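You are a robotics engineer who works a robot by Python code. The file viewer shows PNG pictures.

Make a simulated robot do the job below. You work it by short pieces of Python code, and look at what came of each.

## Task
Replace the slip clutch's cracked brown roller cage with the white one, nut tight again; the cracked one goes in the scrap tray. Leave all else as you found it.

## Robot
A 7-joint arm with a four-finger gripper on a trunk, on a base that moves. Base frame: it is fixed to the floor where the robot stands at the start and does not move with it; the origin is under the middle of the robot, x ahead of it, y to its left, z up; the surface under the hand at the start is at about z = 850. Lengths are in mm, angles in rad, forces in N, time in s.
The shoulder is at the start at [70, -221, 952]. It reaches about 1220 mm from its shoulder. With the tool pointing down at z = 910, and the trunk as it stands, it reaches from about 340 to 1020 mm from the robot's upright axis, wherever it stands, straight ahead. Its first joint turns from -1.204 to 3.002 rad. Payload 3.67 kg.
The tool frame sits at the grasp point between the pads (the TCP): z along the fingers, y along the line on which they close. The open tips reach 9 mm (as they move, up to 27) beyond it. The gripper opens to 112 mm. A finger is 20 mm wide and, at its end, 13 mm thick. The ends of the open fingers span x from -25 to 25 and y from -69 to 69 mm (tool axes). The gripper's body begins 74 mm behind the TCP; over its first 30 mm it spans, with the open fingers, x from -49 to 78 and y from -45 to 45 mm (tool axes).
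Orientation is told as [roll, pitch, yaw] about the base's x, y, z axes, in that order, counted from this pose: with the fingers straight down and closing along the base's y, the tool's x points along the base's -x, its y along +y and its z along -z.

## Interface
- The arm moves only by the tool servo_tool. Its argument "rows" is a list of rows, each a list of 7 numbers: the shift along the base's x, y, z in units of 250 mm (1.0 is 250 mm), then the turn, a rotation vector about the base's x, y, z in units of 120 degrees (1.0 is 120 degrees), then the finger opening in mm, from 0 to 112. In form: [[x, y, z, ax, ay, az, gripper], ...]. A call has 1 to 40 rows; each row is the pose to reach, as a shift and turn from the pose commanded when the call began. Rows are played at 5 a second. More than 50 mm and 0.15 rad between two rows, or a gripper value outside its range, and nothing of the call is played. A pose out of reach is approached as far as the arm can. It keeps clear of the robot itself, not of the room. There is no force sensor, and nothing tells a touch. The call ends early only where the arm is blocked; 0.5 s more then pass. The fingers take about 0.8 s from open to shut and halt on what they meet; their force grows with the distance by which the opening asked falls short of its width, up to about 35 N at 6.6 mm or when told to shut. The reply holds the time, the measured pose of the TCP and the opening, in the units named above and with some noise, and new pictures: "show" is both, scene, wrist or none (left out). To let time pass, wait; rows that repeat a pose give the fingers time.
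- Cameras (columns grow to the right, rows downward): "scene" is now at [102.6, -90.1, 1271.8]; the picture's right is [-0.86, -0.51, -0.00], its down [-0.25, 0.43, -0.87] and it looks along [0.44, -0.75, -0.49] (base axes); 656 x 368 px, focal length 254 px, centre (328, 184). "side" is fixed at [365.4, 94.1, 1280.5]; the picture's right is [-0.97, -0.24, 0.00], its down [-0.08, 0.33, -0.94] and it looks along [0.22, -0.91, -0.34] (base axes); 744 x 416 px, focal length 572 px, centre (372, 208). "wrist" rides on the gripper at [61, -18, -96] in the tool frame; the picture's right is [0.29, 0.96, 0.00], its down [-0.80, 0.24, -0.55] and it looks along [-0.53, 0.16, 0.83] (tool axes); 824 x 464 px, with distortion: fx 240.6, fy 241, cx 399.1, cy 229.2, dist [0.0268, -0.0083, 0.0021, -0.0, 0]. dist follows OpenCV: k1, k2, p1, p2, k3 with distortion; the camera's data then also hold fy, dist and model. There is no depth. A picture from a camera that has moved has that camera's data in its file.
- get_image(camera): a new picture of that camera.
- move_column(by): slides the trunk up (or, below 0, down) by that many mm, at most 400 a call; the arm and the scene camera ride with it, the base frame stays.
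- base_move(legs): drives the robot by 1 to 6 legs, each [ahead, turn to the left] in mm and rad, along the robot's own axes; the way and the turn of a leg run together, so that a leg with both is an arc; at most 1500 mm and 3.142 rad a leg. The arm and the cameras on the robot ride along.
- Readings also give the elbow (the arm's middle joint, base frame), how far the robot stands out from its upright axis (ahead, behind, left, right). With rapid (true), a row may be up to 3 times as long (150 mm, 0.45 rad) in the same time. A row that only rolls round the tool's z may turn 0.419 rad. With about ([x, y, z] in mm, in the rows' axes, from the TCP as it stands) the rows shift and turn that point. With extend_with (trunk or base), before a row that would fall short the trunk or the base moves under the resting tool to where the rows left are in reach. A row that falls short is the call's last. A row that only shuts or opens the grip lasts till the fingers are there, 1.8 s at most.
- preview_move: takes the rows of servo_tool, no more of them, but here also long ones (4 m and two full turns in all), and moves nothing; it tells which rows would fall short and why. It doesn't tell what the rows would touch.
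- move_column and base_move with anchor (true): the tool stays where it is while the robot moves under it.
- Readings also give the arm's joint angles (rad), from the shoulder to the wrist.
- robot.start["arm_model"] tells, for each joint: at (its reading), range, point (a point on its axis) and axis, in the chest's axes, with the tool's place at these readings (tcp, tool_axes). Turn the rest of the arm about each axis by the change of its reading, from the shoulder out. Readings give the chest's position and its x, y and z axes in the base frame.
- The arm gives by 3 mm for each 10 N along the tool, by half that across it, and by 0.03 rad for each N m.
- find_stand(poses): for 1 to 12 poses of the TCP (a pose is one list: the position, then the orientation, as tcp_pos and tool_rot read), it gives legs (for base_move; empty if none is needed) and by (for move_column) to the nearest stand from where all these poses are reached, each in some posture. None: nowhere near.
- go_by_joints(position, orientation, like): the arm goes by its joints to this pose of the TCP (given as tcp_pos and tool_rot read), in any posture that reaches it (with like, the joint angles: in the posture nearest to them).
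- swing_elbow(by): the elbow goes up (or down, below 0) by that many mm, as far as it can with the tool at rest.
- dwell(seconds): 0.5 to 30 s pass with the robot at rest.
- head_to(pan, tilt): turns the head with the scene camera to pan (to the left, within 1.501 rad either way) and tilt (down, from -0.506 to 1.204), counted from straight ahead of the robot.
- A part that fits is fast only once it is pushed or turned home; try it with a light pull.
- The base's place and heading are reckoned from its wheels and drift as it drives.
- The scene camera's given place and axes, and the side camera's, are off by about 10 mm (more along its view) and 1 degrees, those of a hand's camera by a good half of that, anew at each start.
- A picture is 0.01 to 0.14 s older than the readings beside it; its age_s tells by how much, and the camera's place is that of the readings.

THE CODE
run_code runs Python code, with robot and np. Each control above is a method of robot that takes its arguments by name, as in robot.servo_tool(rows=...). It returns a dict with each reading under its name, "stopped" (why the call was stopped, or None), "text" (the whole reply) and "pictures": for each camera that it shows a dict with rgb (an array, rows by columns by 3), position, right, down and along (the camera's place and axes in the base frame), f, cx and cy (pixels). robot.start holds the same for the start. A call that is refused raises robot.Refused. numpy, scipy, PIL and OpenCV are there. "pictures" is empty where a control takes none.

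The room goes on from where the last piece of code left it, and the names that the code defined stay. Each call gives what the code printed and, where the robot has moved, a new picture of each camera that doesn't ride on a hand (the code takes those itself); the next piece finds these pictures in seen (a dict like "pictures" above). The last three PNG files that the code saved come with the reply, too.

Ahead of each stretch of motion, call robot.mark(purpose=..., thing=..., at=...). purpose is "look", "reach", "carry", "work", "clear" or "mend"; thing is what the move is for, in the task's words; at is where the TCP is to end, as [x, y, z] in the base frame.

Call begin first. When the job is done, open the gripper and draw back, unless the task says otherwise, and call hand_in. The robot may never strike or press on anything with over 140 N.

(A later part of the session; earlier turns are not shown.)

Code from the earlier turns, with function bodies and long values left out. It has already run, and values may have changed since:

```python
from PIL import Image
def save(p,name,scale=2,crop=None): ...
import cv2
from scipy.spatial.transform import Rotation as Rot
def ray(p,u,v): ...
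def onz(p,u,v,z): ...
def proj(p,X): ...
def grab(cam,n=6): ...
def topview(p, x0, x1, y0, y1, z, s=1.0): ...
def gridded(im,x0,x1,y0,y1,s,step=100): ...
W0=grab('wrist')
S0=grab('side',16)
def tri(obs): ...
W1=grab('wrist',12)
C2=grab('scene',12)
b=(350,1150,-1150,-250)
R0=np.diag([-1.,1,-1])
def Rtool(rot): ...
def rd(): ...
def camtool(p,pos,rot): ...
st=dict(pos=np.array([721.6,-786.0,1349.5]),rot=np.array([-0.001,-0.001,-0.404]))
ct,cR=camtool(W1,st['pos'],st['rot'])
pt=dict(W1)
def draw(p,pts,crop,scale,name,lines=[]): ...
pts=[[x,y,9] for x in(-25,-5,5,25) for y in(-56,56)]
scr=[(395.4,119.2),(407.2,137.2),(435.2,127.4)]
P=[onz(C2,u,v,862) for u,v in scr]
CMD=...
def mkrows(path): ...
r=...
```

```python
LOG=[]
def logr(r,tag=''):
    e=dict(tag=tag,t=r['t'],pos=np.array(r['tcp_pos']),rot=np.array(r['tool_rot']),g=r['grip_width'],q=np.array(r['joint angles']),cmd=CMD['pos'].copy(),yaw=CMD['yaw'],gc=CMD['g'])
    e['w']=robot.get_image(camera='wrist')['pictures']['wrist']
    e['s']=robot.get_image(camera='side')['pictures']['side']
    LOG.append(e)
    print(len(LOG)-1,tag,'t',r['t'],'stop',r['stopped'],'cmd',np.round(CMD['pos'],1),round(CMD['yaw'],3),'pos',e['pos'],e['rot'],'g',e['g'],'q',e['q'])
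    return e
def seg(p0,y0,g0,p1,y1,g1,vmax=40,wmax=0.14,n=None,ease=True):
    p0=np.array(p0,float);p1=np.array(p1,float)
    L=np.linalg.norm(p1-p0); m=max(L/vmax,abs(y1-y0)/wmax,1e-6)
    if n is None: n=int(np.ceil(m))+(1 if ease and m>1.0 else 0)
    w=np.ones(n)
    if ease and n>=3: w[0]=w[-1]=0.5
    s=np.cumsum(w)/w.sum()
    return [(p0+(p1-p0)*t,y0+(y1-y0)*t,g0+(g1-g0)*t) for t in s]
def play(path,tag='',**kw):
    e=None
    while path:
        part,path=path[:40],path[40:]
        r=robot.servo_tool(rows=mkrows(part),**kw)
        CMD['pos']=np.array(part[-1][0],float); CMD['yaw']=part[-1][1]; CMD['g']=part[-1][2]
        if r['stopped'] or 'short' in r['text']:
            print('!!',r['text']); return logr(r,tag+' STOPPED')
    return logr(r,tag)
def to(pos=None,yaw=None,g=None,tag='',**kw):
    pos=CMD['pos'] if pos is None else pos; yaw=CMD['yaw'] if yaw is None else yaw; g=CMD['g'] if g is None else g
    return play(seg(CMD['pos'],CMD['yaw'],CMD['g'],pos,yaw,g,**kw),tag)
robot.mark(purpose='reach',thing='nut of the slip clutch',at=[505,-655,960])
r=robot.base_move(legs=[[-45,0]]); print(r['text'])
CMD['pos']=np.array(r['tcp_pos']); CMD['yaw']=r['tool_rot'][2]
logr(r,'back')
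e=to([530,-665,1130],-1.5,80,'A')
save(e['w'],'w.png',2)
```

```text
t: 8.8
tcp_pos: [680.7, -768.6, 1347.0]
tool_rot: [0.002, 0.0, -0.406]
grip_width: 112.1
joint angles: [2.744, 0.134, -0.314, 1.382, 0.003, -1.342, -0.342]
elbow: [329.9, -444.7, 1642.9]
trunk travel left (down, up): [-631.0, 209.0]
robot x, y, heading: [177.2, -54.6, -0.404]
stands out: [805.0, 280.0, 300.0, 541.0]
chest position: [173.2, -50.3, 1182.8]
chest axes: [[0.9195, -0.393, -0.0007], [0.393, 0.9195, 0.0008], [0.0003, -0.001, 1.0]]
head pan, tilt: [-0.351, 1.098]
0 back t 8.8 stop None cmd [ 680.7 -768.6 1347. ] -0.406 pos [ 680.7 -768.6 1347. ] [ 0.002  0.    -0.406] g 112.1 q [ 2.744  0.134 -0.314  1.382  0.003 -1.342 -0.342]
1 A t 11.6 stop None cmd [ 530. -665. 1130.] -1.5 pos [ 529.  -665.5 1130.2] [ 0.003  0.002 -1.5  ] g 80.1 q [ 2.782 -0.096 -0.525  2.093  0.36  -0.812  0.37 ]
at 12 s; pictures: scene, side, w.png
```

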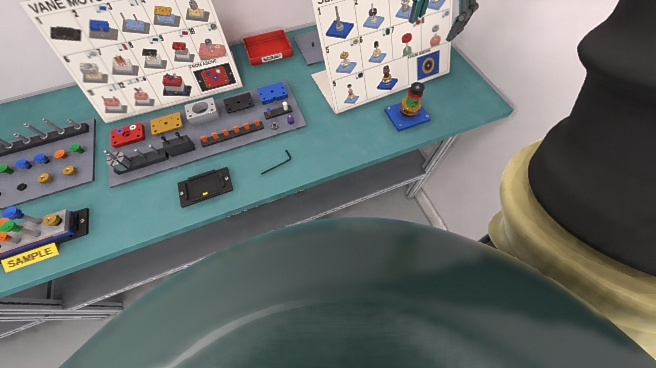

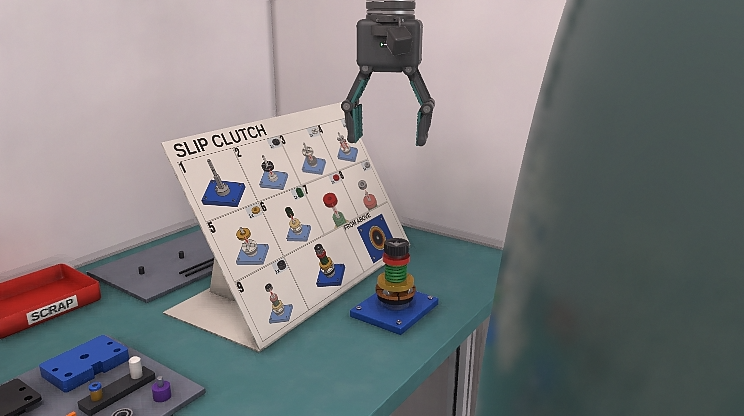

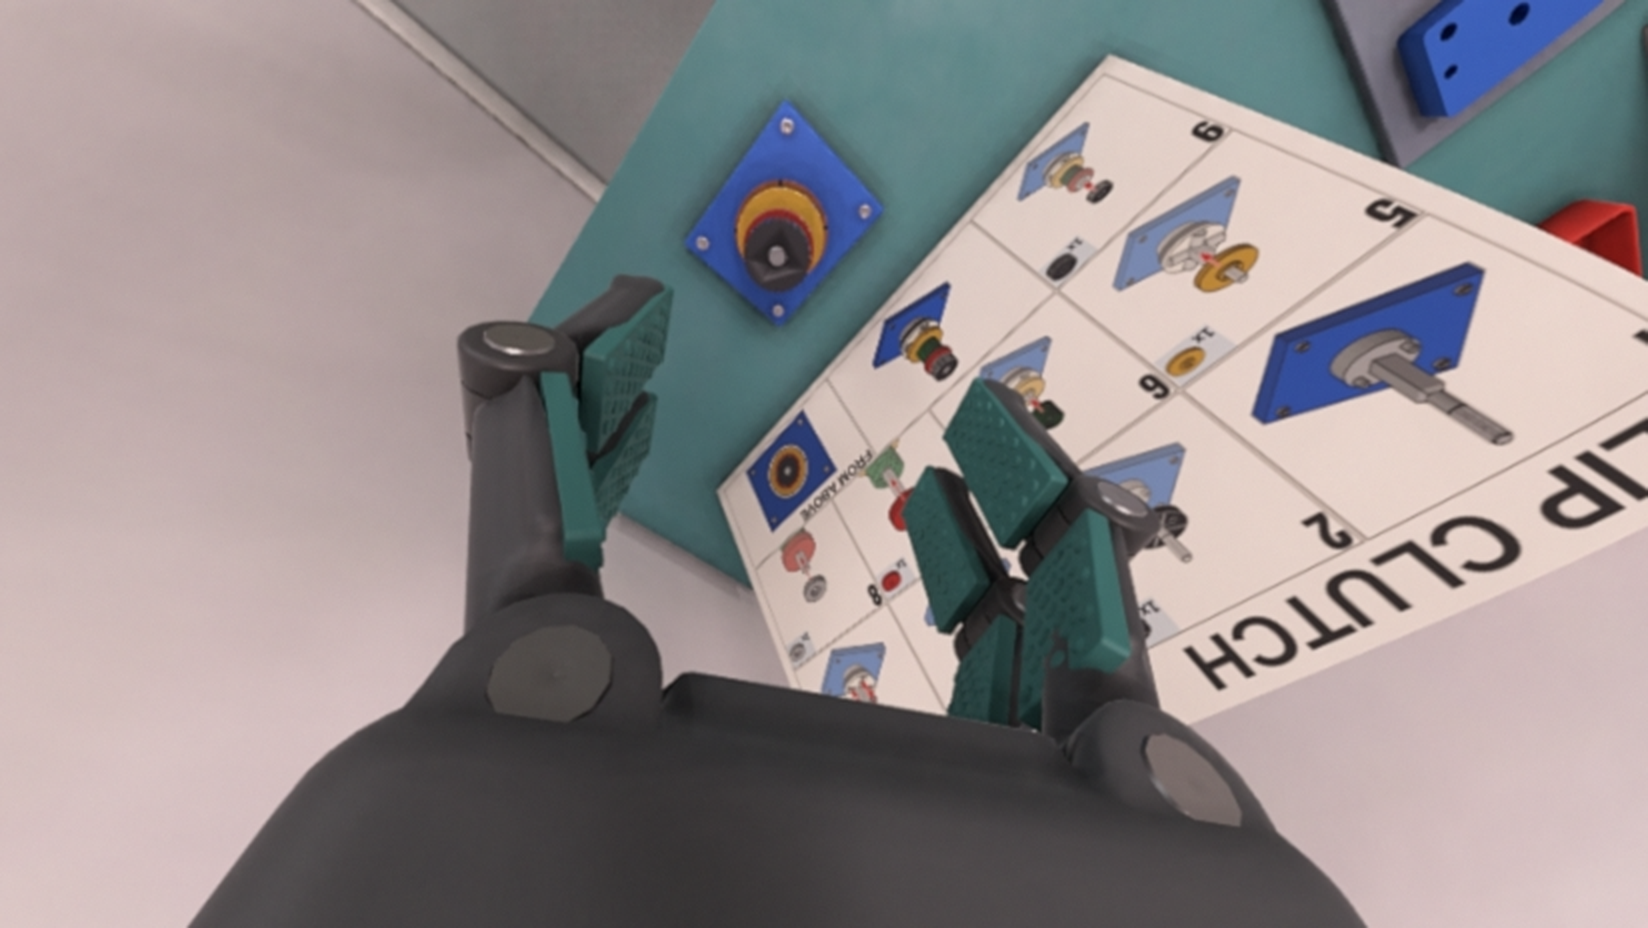

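```python
w=e['w']; save(w,'a.png',8,(545,70,770,240)); save(w,'b.png',10,(335,40,450,170))
print(tri([(w,388.2,127.8),(e['s'],396.5,243)]))
for z in (850,856,862):
    P=[onz(w,u,v,z) for u,v in [(393,62.7),(432,105.5),(388.7,155),(351,121.3)]]; print(np.round(P,1),np.mean(P,0))
```

```text
(array([ 515.18473029, -661.0819723 ,  947.9892342 ]), [array([-0.8, -0.1]), array([-0.6, -0. ])])
[[ 498.8 -604.2  850. ]
 [ 566.5 -630.7  850. ]
 [ 532.7 -717.   850. ]
 [ 465.6 -690.8  850. ]] [ 515.89059578 -660.65529845  850.        ]
[[ 498.9 -604.2  856. ]
 [ 565.5 -630.3  856. ]
 [ 532.3 -715.2  856. ]
 [ 466.3 -689.5  856. ]] [ 515.76673893 -659.80068321  856.        ]
[[ 499.1 -604.3  862. ]
 [ 564.6 -629.9  862. ]
 [ 531.9 -713.5  862. ]
 [ 467.  -688.1  862. ]] [ 515.64288208 -658.94606798  862.        ]
at 12 s; pictures: a.png, b.png
```

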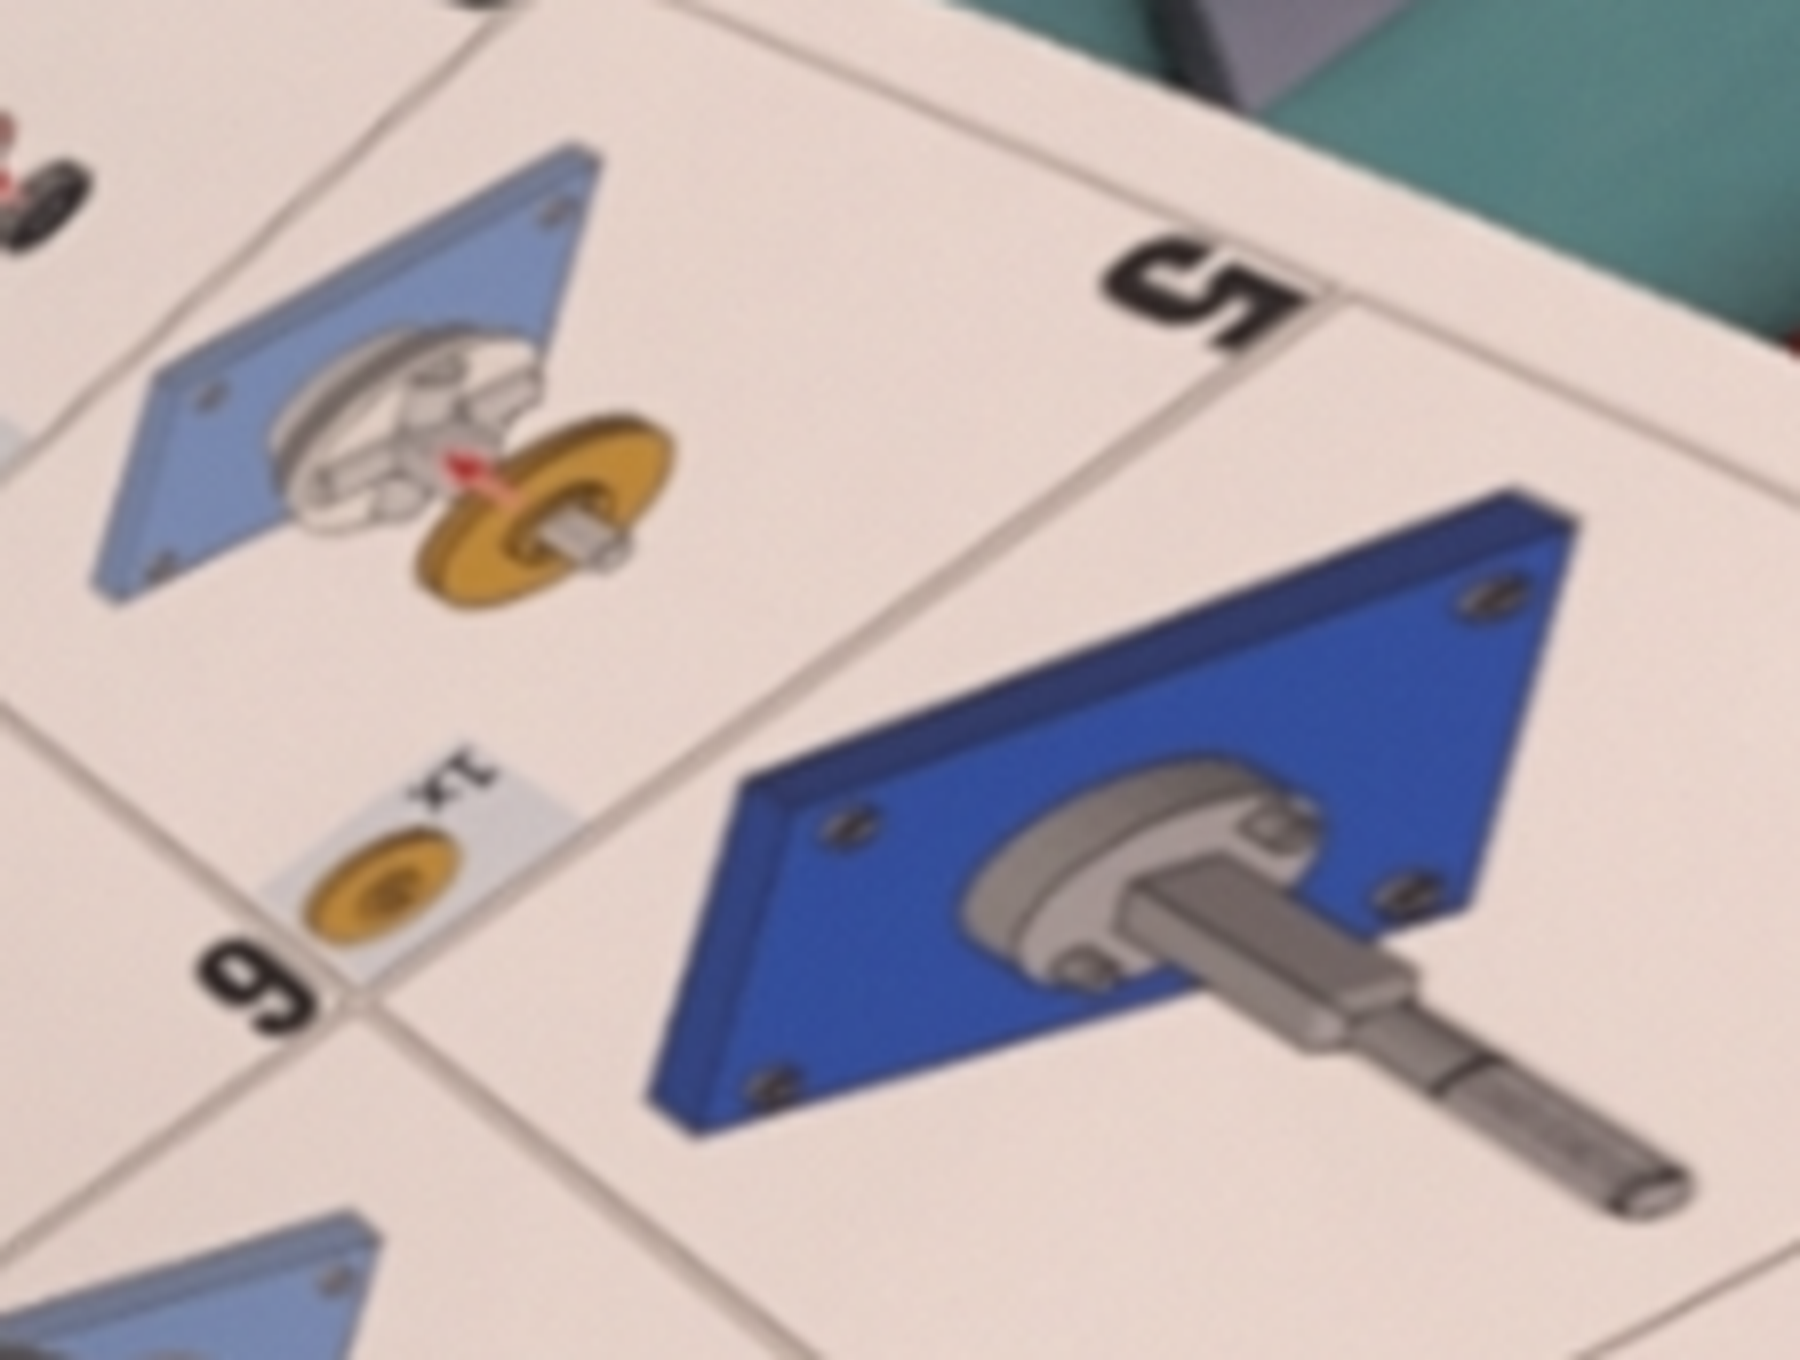

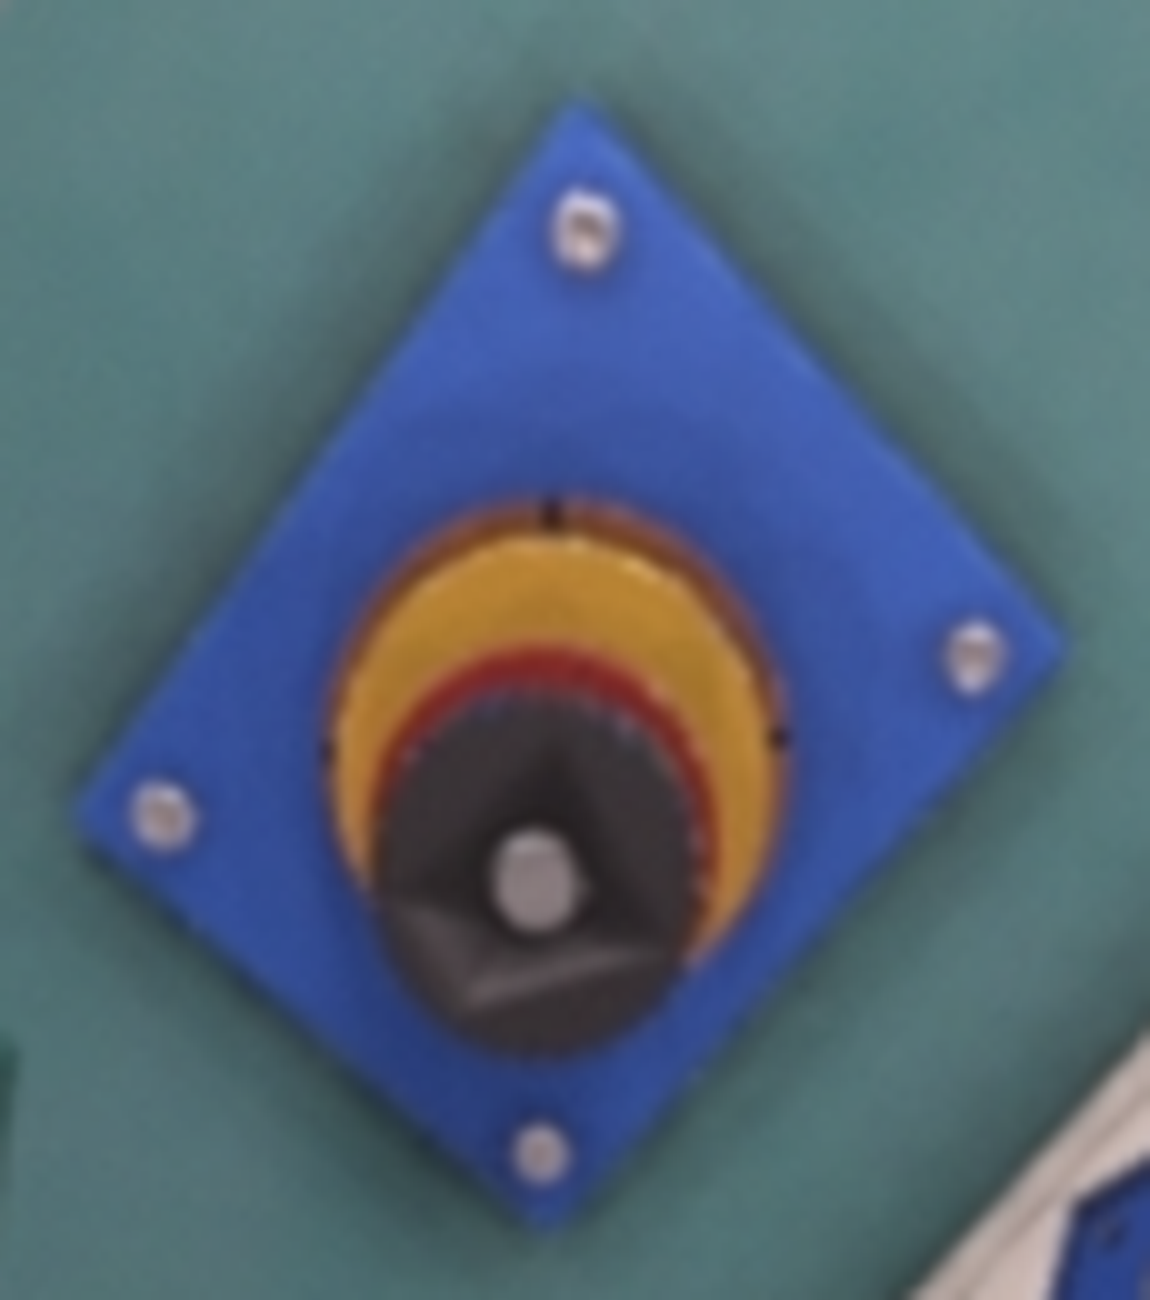

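```python
eB=to([517,-661,1060],-2.6,66,'B')
eC=to([515,-660,1012],-3.8,56,'C')
save(eB['w'],'a.png',2); save(eC['w'],'b.png',2)
```

```text
2 B t 13.7 stop None cmd [ 517. -661. 1060.] -2.6 pos [ 517.5 -660.7 1062.5] [-4.000e-03  1.000e-03 -2.597e+00] g 66.8 q [ 2.583 -0.241 -0.665  2.157  0.745 -0.798  1.114]
3 C t 16.2 stop None cmd [ 515. -660. 1012.] -3.8 pos [ 516.6 -659.6 1013. ] [-1.000e-03  0.000e+00  2.482e+00] g 56.6 q [ 2.505 -0.229 -0.654  2.18   0.864 -0.733  2.222]
at 16 s; pictures: scene, side, a.png, b.png
```

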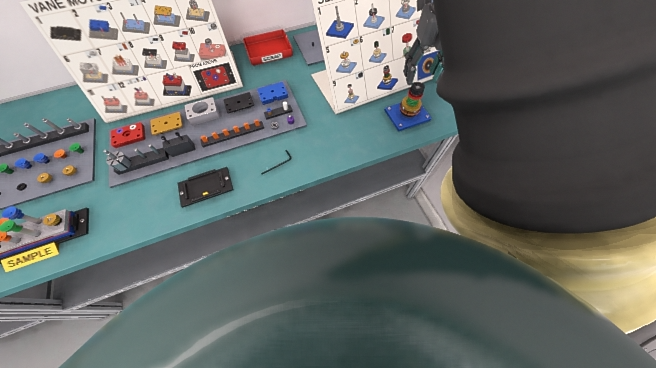

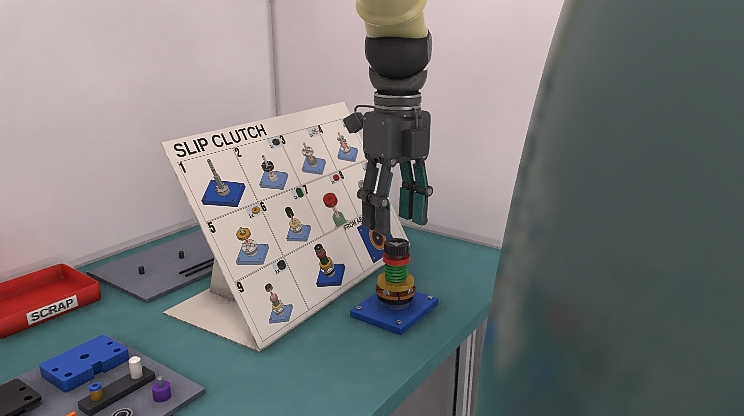

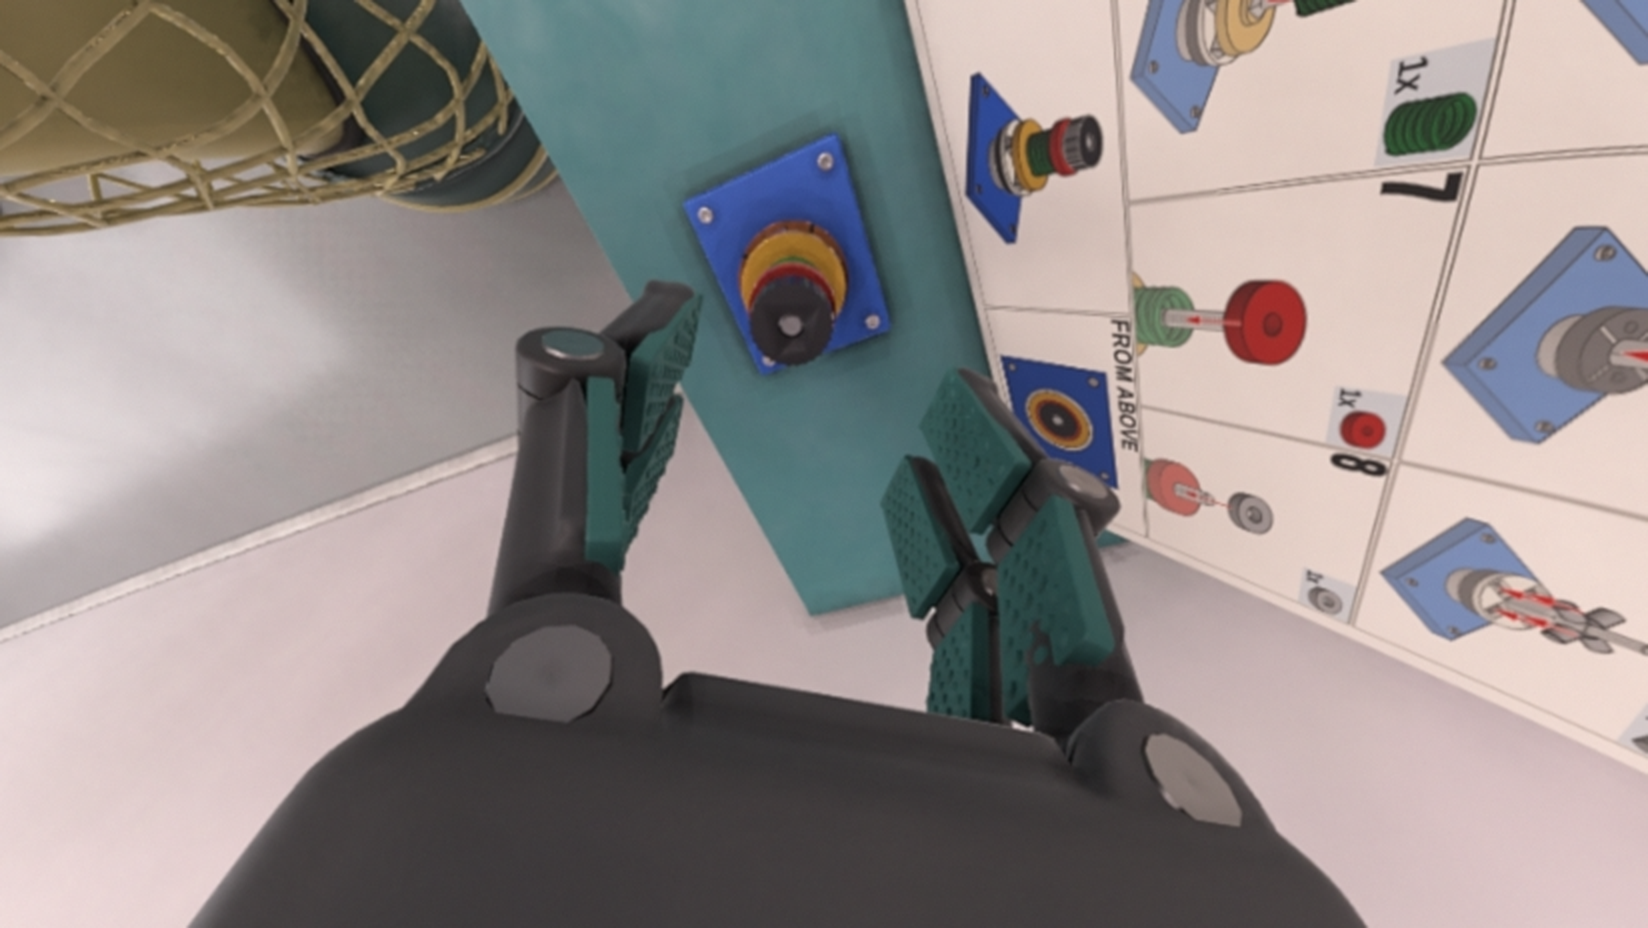

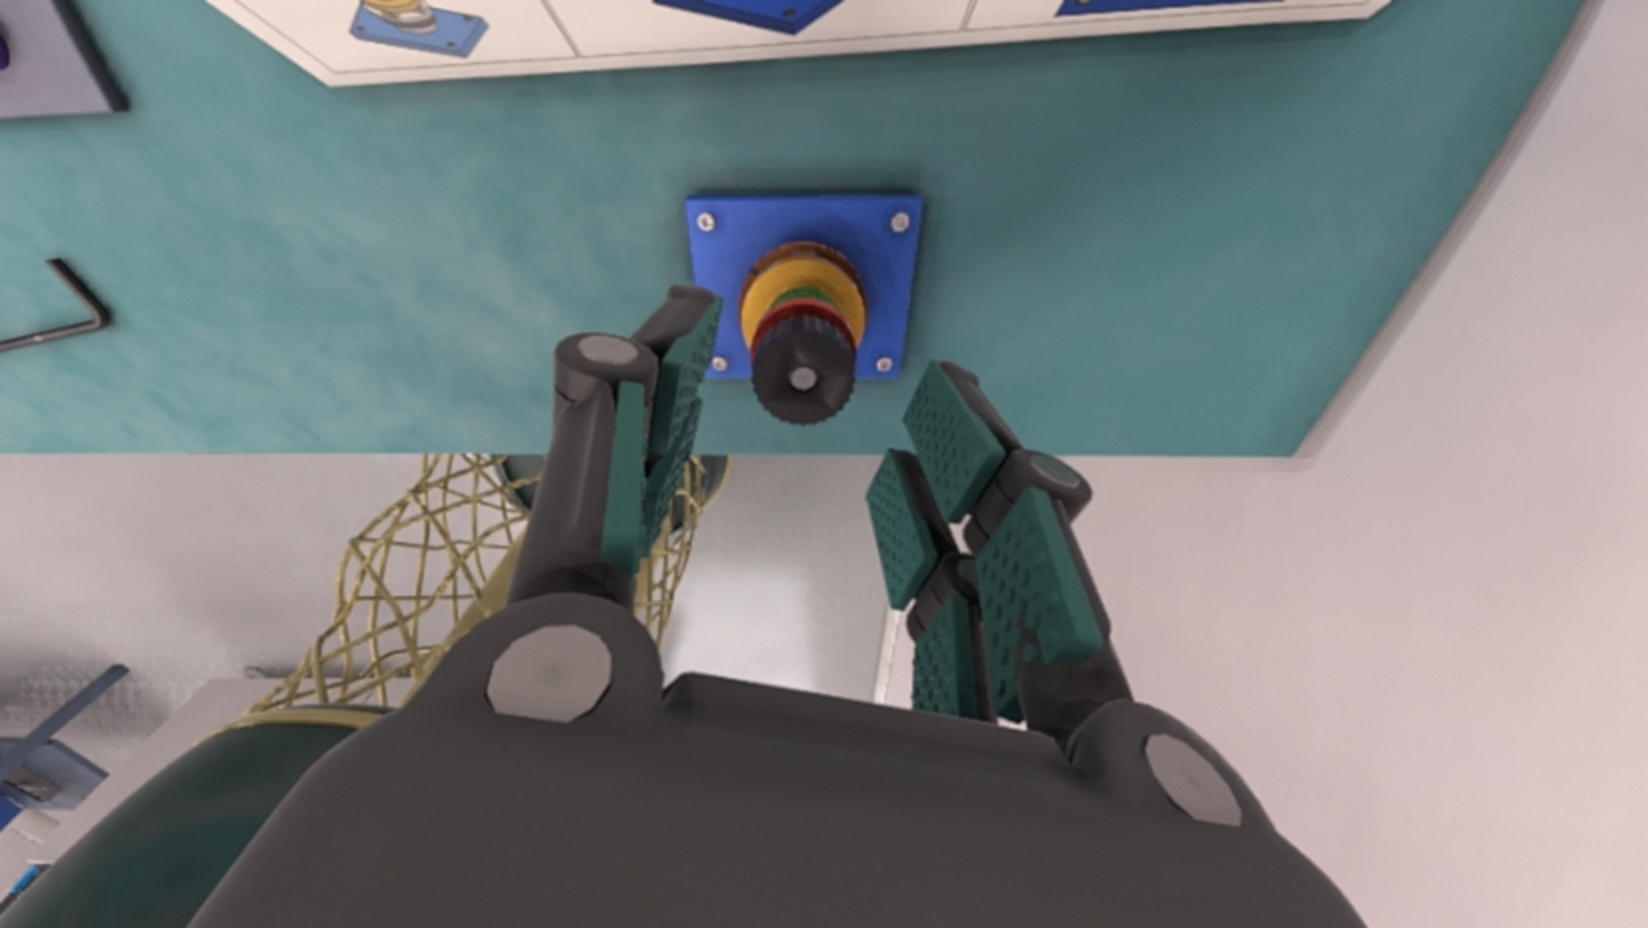

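```python
from scipy.optimize import least_squares
from scipy import ndimage as ndi
def camR(p): 
    M=np.stack([p['right'],p['down'],p['along']],1); U,_,Vt=np.linalg.svd(M); return U@Vt
def Ryaw(y): return Rot.from_euler('z',y).as_matrix()@R0
for e in LOG:
    R=Ryaw(e['yaw']); print(np.round(R.T@(e['w']['position']-e['cmd']),2), np.round(Rot.from_matrix(R.T@camR(e['w'])).as_rotvec(),4), np.round(camtool(e['w'],e['pos'],e['rot'])[0],2))
def blob(p,u,v,rad,fn,thr=None):
    S=6; c=(int(u-rad),int(v-rad),int(u+rad)+2,int(v+rad)+2)
    a=np.array(Image.fromarray(p['rgb']).crop(c).resize(((c[2]-c[0])*S,(c[3]-c[1])*S),Image.BICUBIC)).astype(float)
    m=fn(a); lo=np.percentile(m,25); hi=np.percentile(m,97)
    mask=ndi.binary_fill_holes(m>(lo+hi)/2 if thr is None else m>thr)
    lab,n=ndi.label(mask); cy=int((v-c[1]+.5)*S); cx=int((u-c[0]+.5)*S)
    l=lab[cy,cx]
    if l==0:
        yy,xx=np.nonzero(lab); i=np.argmin((yy-cy)**2+(xx-cx)**2); l=lab[yy[i],xx[i]]
    yy,xx=np.nonzero(lab==l)
    return np.array([(xx.mean()+.5)/S-.5+c[0],(yy.mean()+.5)/S-.5+c[1]]),np.sqrt(len(xx)/np.pi)/S
notblue=lambda a:a[...,0]-a[...,2]
bright=lambda a:a.sum(-1)
# landmarks: 0 front-left,1 back-left,2 back-right,3 front-right,4 shaft top
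OBS={1:{0:(393,62.7),1:(432,105.5),2:(388.7,155),3:(351,121.3),4:(388.2,127.8)},
     2:{0:(352.3,107.3),1:(412.3,80.3),2:(436,160.5),4:(395.3,162.3)},
     3:{0:(359.5,181.7),1:(352.7,110.5),2:(449.7,110.7),3:(441.7,182),4:(401.3,188.7)}}
for i in OBS:
    for k,(u,v) in OBS[i].items():
        c,r_=blob(LOG[i]['w'],u,v,6.5 if k<4 else 9,notblue if k<4 else bright); print(i,k,(u,v),np.round(c,2),round(r_,2)); OBS[i][k]=tuple(c)
save(LOG[3]['w'],'a.png',8,(330,85,475,225))
save(LOG[2]['w'],'b.png',6,(480,0,824,340))
```

```text
[ 58.94 -19.13 -97.9 ] [-0.5038 -0.3726  1.2368] [ 58.94 -18.94 -97.94]
[ 59.5  -17.74 -97.4 ] [-0.5033 -0.3737  1.2393] [ 60.13 -16.41 -97.13]
[ 61.59 -16.63 -97.7 ] [-0.5009 -0.3764  1.2376] [ 61.15 -16.83 -95.07]
[ 61.52 -17.88 -97.9 ] [-0.5025 -0.3763  1.2394] [ 60.48 -16.75 -96.88]
1 0 (393, 62.7) [393.02  62.93] 3.61
1 1 (432, 105.5) [431.86 105.22] 3.25
1 2 (388.7, 155) [388.52 154.68] 2.94
1 3 (351, 121.3) [350.93 121.2 ] 3.21
1 4 (388.2, 127.8) [388.06 127.56] 4.44
2 0 (352.3, 107.3) [352.51 107.17] 3.79
2 1 (412.3, 80.3) [412.33  80.48] 4.2
2 2 (436, 160.5) [435.78 160.25] 3.43
2 4 (395.3, 162.3) [394.99 162.11] 5.02
3 0 (359.5, 181.7) [357.62 180.1 ] 4.41
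3 1 (352.7, 110.5) [352.95 110.34] 4.37
3 2 (449.7, 110.7) [449.44 110.59] 4.6
3 3 (441.7, 182) [441.57 181.45] 3.67
3 4 (401.3, 188.7) [401.21 188.58] 5.83
at 16 s; pictures: a.png
```

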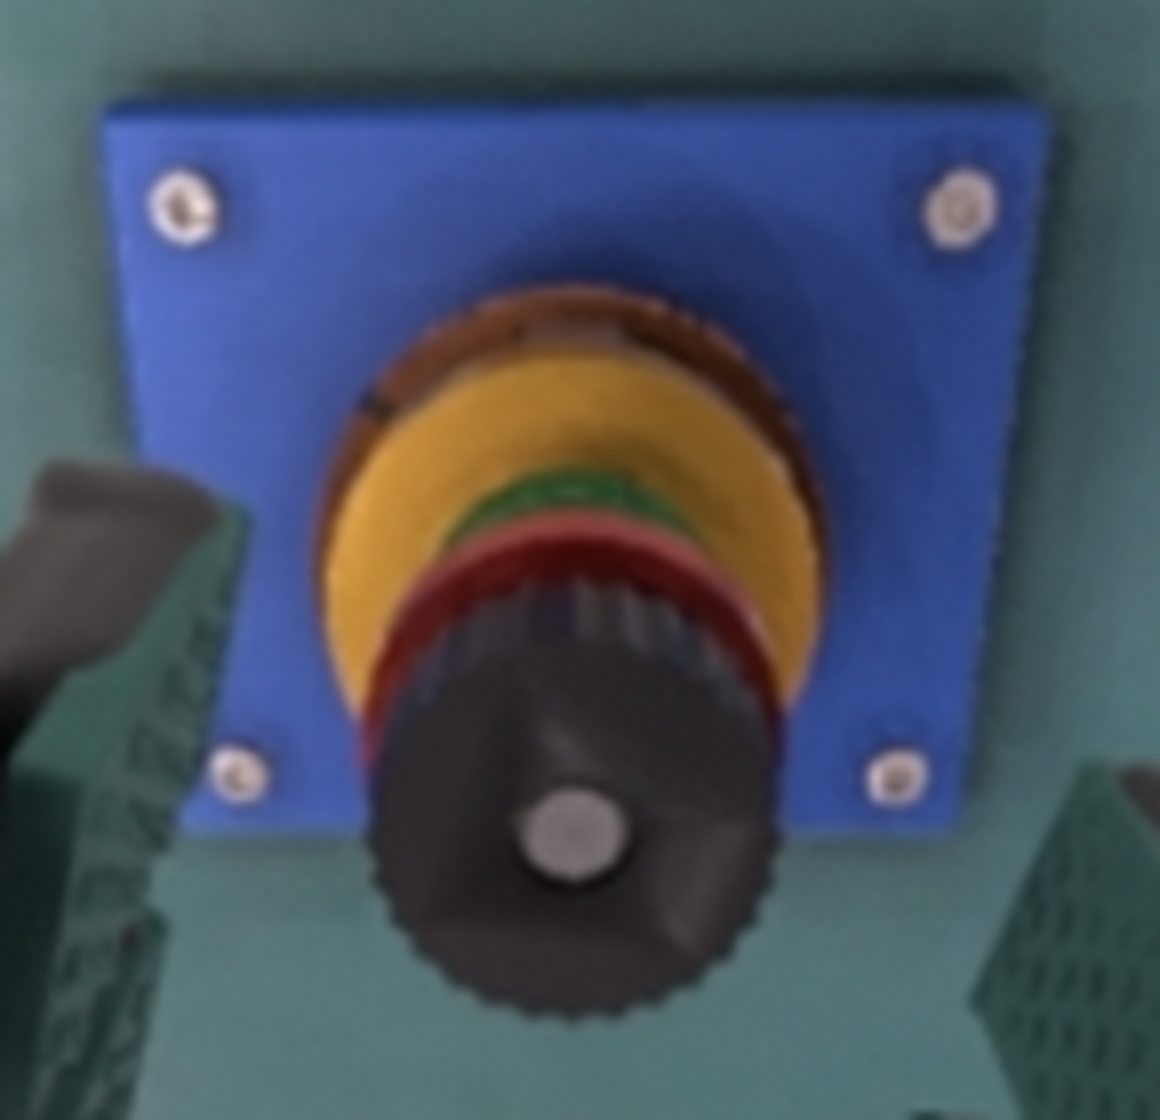

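```python
OBS[3][0]=(359.5,181.35)
def tiles(items,name,half=10,S=14):
    ims=[]
    for p,(u,v) in items:
        c=(int(round(u))-half,int(round(v))-half,int(round(u))+half+1,int(round(v))+half+1)
        im=np.array(Image.fromarray(p['rgb']).crop(c).resize(((2*half+1)*S,)*2,Image.BICUBIC))
        q=((np.array([u,v])+.5-c[:2])*S-.5).astype(int)
        cv2.drawMarker(im,tuple(int(x) for x in q),(255,255,0),cv2.MARKER_CROSS,14,1); cv2.putText(im,'%.1f,%.1f'%(u,v),(3,14),0,.5,(255,0,0),1)
        ims.append(im)
    while len(ims)%5: ims.append(np.zeros_like(ims[0]))
    Image.fromarray(np.vstack([np.hstack(ims[i:i+5]) for i in range(0,len(ims),5)])).save(name)
EX={'bl':{1:(554.5,27),3:(165,42.7)},'br':{1:(358,244.3),3:(688,8.5)},'tc':{2:(405,307),3:(646,228)},
    'g1':{1:(486,111),3:(288.7,28)},'g2':{1:(414,189.5),2:(493,153.5),3:(482.5,15)},'ibl':{1:(552.5,37),3:(167.5,35.7)}}
tiles([(LOG[i]['w'],uv) for k in EX for i,uv in EX[k].items()],'a.png')
```

```text
at 16 s; pictures: a.png
```

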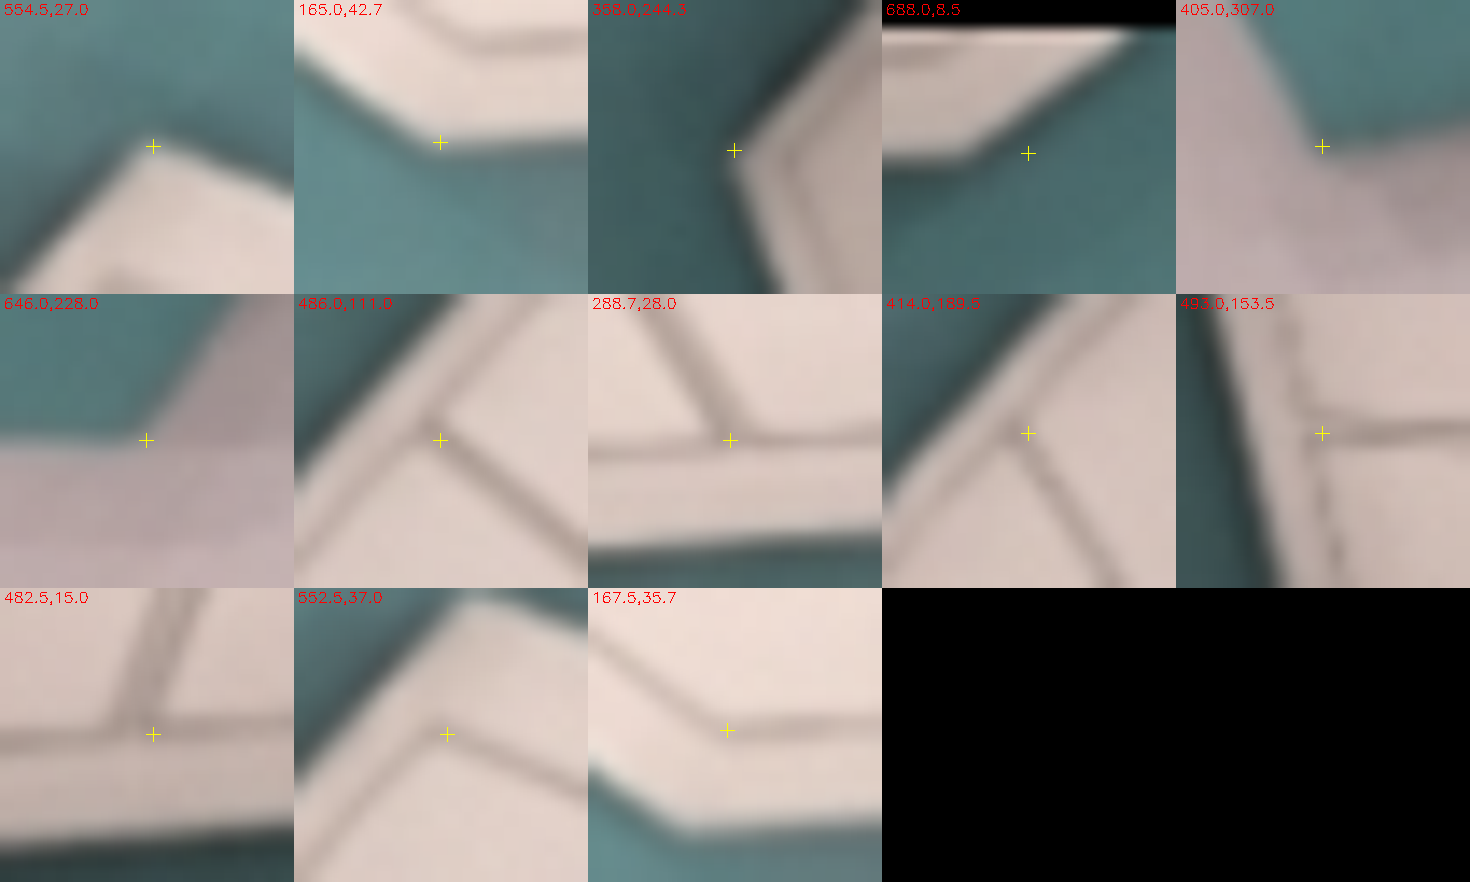

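```python
EX={'bl':{1:(554.2,26.4),3:(164.4,43.3)},'br':{1:(357.7,245.1),3:(683.5,9.0)},'tc':{2:(404.7,308.3),3:(645.4,228.3)},
    'g1':{1:(484.8,109.8),3:(289.0,28.3)},'g2':{1:(412.4,189.1),2:(491.7,153.4),3:(480.8,14.8)},'ibl':{1:(551.6,36.5),3:(167.2,36.0)}}
# nominal mount
CT0=np.array([60.7,-17.8,-96.3])
CR0=Rot.from_rotvec([-0.5026,-0.3748,1.2383]).as_matrix()
def toolpose(e):
    Rc=camR(e['w']); R=Rc@CR0.T; return np.array(e['w']['position'])-R@CT0,R
def mkcam(base,pos,Rc):
    p=dict(base); p.update(position=pos,right=Rc[:,0],down=Rc[:,1],along=Rc[:,2]); return p
FING=[([25,-56,9],(293.0,139.3)),([5,-56,9],(290.9,180.6)),([-5,-56,9],(289.7,199.7)),([-25,-56,9],(288.2,232.3)),
      ([25,56,9],(523.8,207.3)),([5,56,9],(503.0,237.2)),([-5,56,9],(493.8,250.6)),([-25,56,9],(477.4,275.2))]
def rect(c,ang,da,db):
    A=np.array([np.cos(ang),np.sin(ang),0]);B=np.array([-np.sin(ang),np.cos(ang),0])
    return [c-A*da+B*db,c+A*da+B*db,c+A*da-B*db,c-A*da-B*db]
def BA(OBS,EX,wf=1/1.5,verbose=True):
    views=sorted(set(OBS)|{i for k in EX for i in EX[k]}); keys=list(EX)
    x0=np.r_[np.zeros(6),515,-660,860,-0.36,35,45,950,np.concatenate([tri([(LOG[i]['w'],*uv) for i,uv in EX[k].items()])[0] for k in keys]),np.zeros(6*len(views))]
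    def res(x,out=False):
        ct=CT0+x[:3]; cR=Rot.from_rotvec(x[3:6]).as_matrix()@CR0
        L=rect(x[6:9],*x[9:12])+[np.r_[x[6:8],x[12]]]
        E=x[13:13+3*len(keys)].reshape(-1,3); D=x[13+3*len(keys):].reshape(-1,6)
        r=[x[:3]/4,x[3:6]/0.01]; rep={}
        for j,i in enumerate(views):
            T,R=toolpose(LOG[i]); T=T+D[j,:3]; R=Rot.from_rotvec(D[j,3:]).as_matrix()@R
            p=mkcam(LOG[i]['w'],T+R@ct,R@cR); r+= [D[j,:3]/0.3,D[j,3:]/0.001]
            for k,uv in OBS.get(i,{}).items(): d=proj(p,L[k])-uv; r.append(d/0.25); rep[i,k]=np.round(d,2)
            for m,k in enumerate(keys):
                if i in EX[k]: d=proj(p,E[m])-EX[k][i]; r.append(d/0.5); rep[i,k]=np.round(d,2)
        p=mkcam(LOG[0]['w'],ct,cR)
        for m,(X,uv) in enumerate(FING): d=proj(p,X)-uv; r.append(d*wf); rep['f',m]=np.round(d,2)
        return (rep,ct,cR,E,D) if out else np.concatenate(r)
    s=least_squares(res,x0,x_scale='jac'); rep,ct,cR,E,D=res(s.x,True)
    cov=np.linalg.inv(s.jac.T@s.jac); sd=np.sqrt(np.diag(cov))
    if verbose:
        print('cost',s.cost); print(np.round(s.x[:13],4)); print('sd',np.round(sd[:13],4)); print(rep); print(dict(zip(keys,np.round(E,1)))); print(np.round(D,4))
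    return s.x,ct,cR
np.set_printoptions(suppress=True,linewidth=200)
x,CT,CR=BA(OBS,EX,wf=1e-3)
x,CT,CR=BA(OBS,EX)
for e in LOG: print(np.round(toolpose(e)[0]-e['cmd'],2))
```

```text
cost 6.953919226994673
[   0.5583   -1.8933    0.1351    0.0015   -0.0015    0.004   513.0558 -658.5416  861.486    -0.3743   34.8666   44.8242  958.2544]
sd [0.9785 0.7491 3.9984 0.0016 0.0027 0.0098 0.2894 0.3005 4.4402 0.0099 0.248  0.3083 4.28  ]
{(1, 0): array([ 0.14, -0.08]), (1, 1): array([ 0.  , -0.06]), (1, 2): array([0.22, 0.04]), (1, 3): array([ 0.05, -0.15]), (1, 4): array([-0.1 ,  0.09]), (1, 'bl'): array([-0.19, -0.08]), (1, 'br'): array([-0.02,  0.32]), (1, 'g1'): array([0., 0.]), (1, 'g2'): array([ 0.2 , -0.16]), (1, 'ibl'): array([-0.4 , -0.17]), (2, 0): array([-0.09,  0.04]), (2, 1): array([-0.15,  0.05]), (2, 2): array([0.15, 0.16]), (2, 4): array([0.02, 0.1 ]), (2, 'tc'): array([0.05, 0.2 ]), (2, 'g2'): array([ 0.22, -0.28]), (3, 0): array([ 0.15, -0.17]), (3, 1): array([-0.03, -0.05]), (3, 2): array([-0.07,  0.09]), (3, 3): array([0.05, 0.09]), (3, 4): array([-0.08, -0.1 ]), (3, 'bl'): array([-0.07, -0.06]), (3, 'br'): array([-0.08,  0.01]), (3, 'tc'): array([-0.09, -0.06]), (3, 'g1'): array([0., 0.]), (3, 'g2'): array([0.26, 0.21]), (3, 'ibl'): array([-0.15, -0.12]), ('f', 0): array([-1.17, -1.12]), ('f', 1): array([-1.08,  0.87]), ('f', 2): array([-0.79,  0.43]), ('f', 3): array([-0.96,  0.49]), ('f', 4): array([ 2.98, -0.98]), ('f', 5): array([2.42, 0.89]), ('f', 6): array([2.26, 1.47]), ('f', 7): array([2.05, 1.79])}
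{'bl': array([ 662.8, -504.7,  854.2]), 'br': array([ 531. , -904.1,  851.9]), 'tc': array([ 296.2, -917.3,  840.8]), 'g1': array([ 631.9, -609.5,  861.5]), 'g2': array([ 584.9, -753.4,  857.9]), 'ibl': array([ 663.6, -514.8,  859.8])}
[[ 0.0704  0.2338 -0.0727  0.0007 -0.0002  0.0003]
 [-0.3029 -0.259   0.1825 -0.0005  0.0007  0.0003]
 [ 0.2326  0.0252 -0.1098  0.0002 -0.0003 -0.0006]]
cost 8.660329930149153
[   1.4504   -2.0676   -1.4258    0.0009   -0.0038    0.0016  513.1488 -658.673   862.3642   -0.3719   34.9759   44.9574  958.8025]
sd [0.4509 0.4502 0.4889 0.0013 0.0019 0.0046 0.2817 0.2588 1.5844 0.0048 0.2002 0.2523 0.9807]
{(1, 0): array([ 0.11, -0.12]), (1, 1): array([ 0.02, -0.06]), (1, 2): array([0.21, 0.04]), (1, 3): array([ 0.  , -0.15]), (1, 4): array([-0.12,  0.21]), (1, 'bl'): array([-0.12, -0.05]), (1, 'br'): array([-0.01,  0.15]), (1, 'g1'): array([0.02, 0.  ]), (1, 'g2'): array([ 0.21, -0.18]), (1, 'ibl'): array([-0.33, -0.13]), (2, 0): array([-0.12,  0.05]), (2, 1): array([-0.14,  0.06]), (2, 2): array([0.14, 0.16]), (2, 4): array([0.01, 0.13]), (2, 'tc'): array([0.01, 0.06]), (2, 'g2'): array([ 0.24, -0.28]), (3, 0): array([ 0.15, -0.2 ]), (3, 1): array([-0.05, -0.02]), (3, 2): array([-0.09,  0.12]), (3, 3): array([0.01, 0.08]), (3, 4): array([-0.13, -0.16]), (3, 'bl'): array([-0.05, -0.04]), (3, 'br'): array([-0.04,  0.  ]), (3, 'tc'): array([-0.03, -0.02]), (3, 'g1'): array([0.01, 0.  ]), (3, 'g2'): array([0.27, 0.22]), (3, 'ibl'): array([-0.12, -0.1 ]), ('f', 0): array([ 0.26, -0.69]), ('f', 1): array([0.18, 0.55]), ('f', 2): array([ 0.39, -0.17]), ('f', 3): array([ 0.09, -0.57]), ('f', 4): array([ 0.57, -1.15]), ('f', 5): array([0.4 , 0.21]), ('f', 6): array([0.4 , 0.59]), ('f', 7): array([0.45, 0.57])}
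{'bl': array([ 662.8, -504.2,  855.2]), 'br': array([ 531.8, -905.1,  852.4]), 'tc': array([ 295.9, -919.1,  841.7]), 'g1': array([ 632.3, -609.2,  862.2]), 'g2': array([ 585.5, -753.5,  859. ]), 'ibl': array([ 663.7, -514.3,  860.8])}
[[ 0.0475  0.1471 -0.0291  0.0007 -0.0001  0.0002]
 [-0.3634 -0.2783  0.188  -0.0005  0.0007  0.0003]
 [ 0.3158  0.1312 -0.1589  0.0001 -0.0003 -0.0006]]
[ 1.11 -1.62  1.59]
[ 0.24 -1.14  1.09]
[ 1.23 -0.38  1.38]
[ 0.69 -0.27  1.64]
at 16 s; pictures: none, as the robot has not moved
```

```python
AX=x[6:8].copy(); ZS=x[8]; ANG=x[9]; ZTOP=x[12]
def wc(e):
    T,R=toolpose(e); return mkcam(e['w'],T+R@CT,R@CR)
SCR=rect(np.r_[AX,ZS],ANG,35,45)
side=LOG[1]['s']
sp=[]
for u,v in [(399.0,321.6),(358.6,307.4),(430.4,297.3)]:
    c,_=blob(side,u,v,4.5,notblue); sp.append(c)
print(sp)
SL=[(SCR[0],sp[0]),(SCR[1],sp[1]),(SCR[3],sp[2]),(np.r_[AX,ZTOP],(396.6,241.3)),([662.8,-504.2,855.2],(259.3,349.8)),([632.3,-609.2,862.2],(308.3,308.8)),([585.5,-753.5,859],(363.5,270.8)),([663.7,-514.3,860.8],(262.2,341.3))]
def fitside(SL,side):
    def cam(x): return mkcam(side,side['position']+x[:3],Rot.from_rotvec(x[3:]).as_matrix()@camR(side))
    def res(x):
        p=cam(x); return np.concatenate([x[:3]/20,x[3:]/0.025]+[(proj(p,X)-uv)/(0.3 if i<3 else 0.8) for i,(X,uv) in enumerate(SL)])
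    s=least_squares(res,np.zeros(6),x_scale='jac'); print(np.round(s.x,4),np.round(s.fun[6:],1)); return cam(s.x)
SC=fitside(SL,side)
def sc(e): p=dict(SC); p['rgb']=e['s']['rgb']; return p
def circ(c,z,r,a0=0,a1=2*np.pi):
    t=np.linspace(a0,a1,73); return np.stack([c[0]+r*np.cos(t),c[1]+r*np.sin(t),np.full_like(t,z)],1)
# height / radius ruler from the side view: front-most point of a circle
def rz(p,u0,u1,vfront):
    c=np.r_[AX,0]; 
    def res(x):
        q=proj(p,circ(AX,x[1],x[0])); return [q[:,0].max()-q[:,0].min()-(u1-u0), q[:,1].max()-vfront]
    return np.round(least_squares(res,[20,900]).x,1)
f=lambda a,o:(a+.5)/12-.5+o
for n,(a,b,v) in dict(nuttop=(532,828,268),nutbot=(532,828,383),washerbot=(575,785,408),redtop=(516,840,432),redbot=(516,840,489),springbot=(540,803,695),goldtop=(446,890,752),goldbot=(446,890,805),cagetop=(430,910,868),cagebot=(430,910,905),blackbot=(446,890,958),hubbot=(490,832,1020)).items():
    print(n,rz(SC,f(a,340),f(b,340),f(v,225)))
print('plate corners',onz(SC,f(728,340),f(1240,225),860),onz(SC,f(728,340),f(1318,225),848),onz(SC,f(728,340),f(1318,225),850))
```

```text
[array([398.62369208, 321.69270055]), array([356.93689986, 305.27972108]), array([430.70220652, 294.4465812 ])]
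[  8.6606 -19.5759  11.8999   0.015    0.007   -0.0065] [-0.3 -2.2  3.3  2.9 -1.4  1.  -0.8 -0.3 -0.8 -0.2 -0.8 -1.9 -0.2 -2.4 -1.7  0.3]
nuttop [ 17.6 957.7]
nutbot [ 17.7 943. ]
washerbot [ 12.6 937.3]
redtop [ 19.4 937.5]
redbot [ 19.5 930. ]
springbot [ 16.  900.9]
goldtop [ 27.1 899.2]
goldbot [ 27.1 892.2]
cagetop [ 29.4 885. ]
cagebot [ 29.5 880. ]
blackbot [ 27.4 871.6]
hubbot [ 21.2 859.3]
plate corners [ 492.02898265 -591.19532922  860.        ] [ 492.2386807  -593.62008677  848.        ] [ 491.70682582 -590.61313661  850.        ]
at 16 s; pictures: none, as the robot has not moved
```

```python
SL[0]=(SCR[0],(398.5,321.5)); SL[1]=(SCR[1],(358.3,307.0)); SL[2]=(SCR[3],(429.8,296.9))
SC=fitside(SL,side)
for n,(a,b,v) in dict(nuttop=(532,828,268),nutbot=(532,828,383),washerbot=(575,785,408),redtop=(516,840,432),redbot=(516,840,489),springbot=(540,803,695),goldtop=(446,890,752),goldbot=(446,890,805),cagetop=(430,910,868),cagebot=(430,910,905),blackbot=(446,890,958),hubbot=(490,832,1020)).items():
    print(n,rz(SC,f(a,340),f(b,340),f(v,225)))
ST=[(957.5,17.5),(943,17.5),(938,19.5),(930,19.5),(899.5,27),(892.5,27),(885.5,29.5),(880.5,29.5),(958.8,4)]
L=[circ(AX,z,r) for z,r in ST]
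draw(sc(LOG[1]),[],(365,230,430,320),14,'a.png',L)
draw(wc(LOG[3]),[],(355,110,450,220),12,'b.png',L)
im=LOG[1]['s']['rgb'].astype(float)
im=np.clip((im/255)**0.55*255,0,255).astype(np.uint8)
Image.fromarray(im).crop((375,232,420,280)).resize((45*24,48*24),Image.BICUBIC).save('c.png')
```

```text
[ 9.512  -5.9076  1.6528 -0.0057  0.0071 -0.0088] [ 0.2  0.6 -0.4  0.7  0.5 -1.3 -0.5  1.4  0.4 -1.  -0.1 -0.8 -0.2  0.8 -0.4 -0.3]
nuttop [ 17.8 959.5]
nutbot [ 17.9 944.8]
washerbot [ 12.7 939.2]
redtop [ 19.6 939.2]
redbot [ 19.7 931.8]
springbot [ 16.1 902.8]
goldtop [ 27.3 900.9]
goldbot [ 27.3 893.9]
cagetop [ 29.6 886.7]
cagebot [ 29.7 881.7]
blackbot [ 27.6 873.4]
hubbot [ 21.3 861.3]
at 16 s; pictures: a.png, b.png, c.png
```

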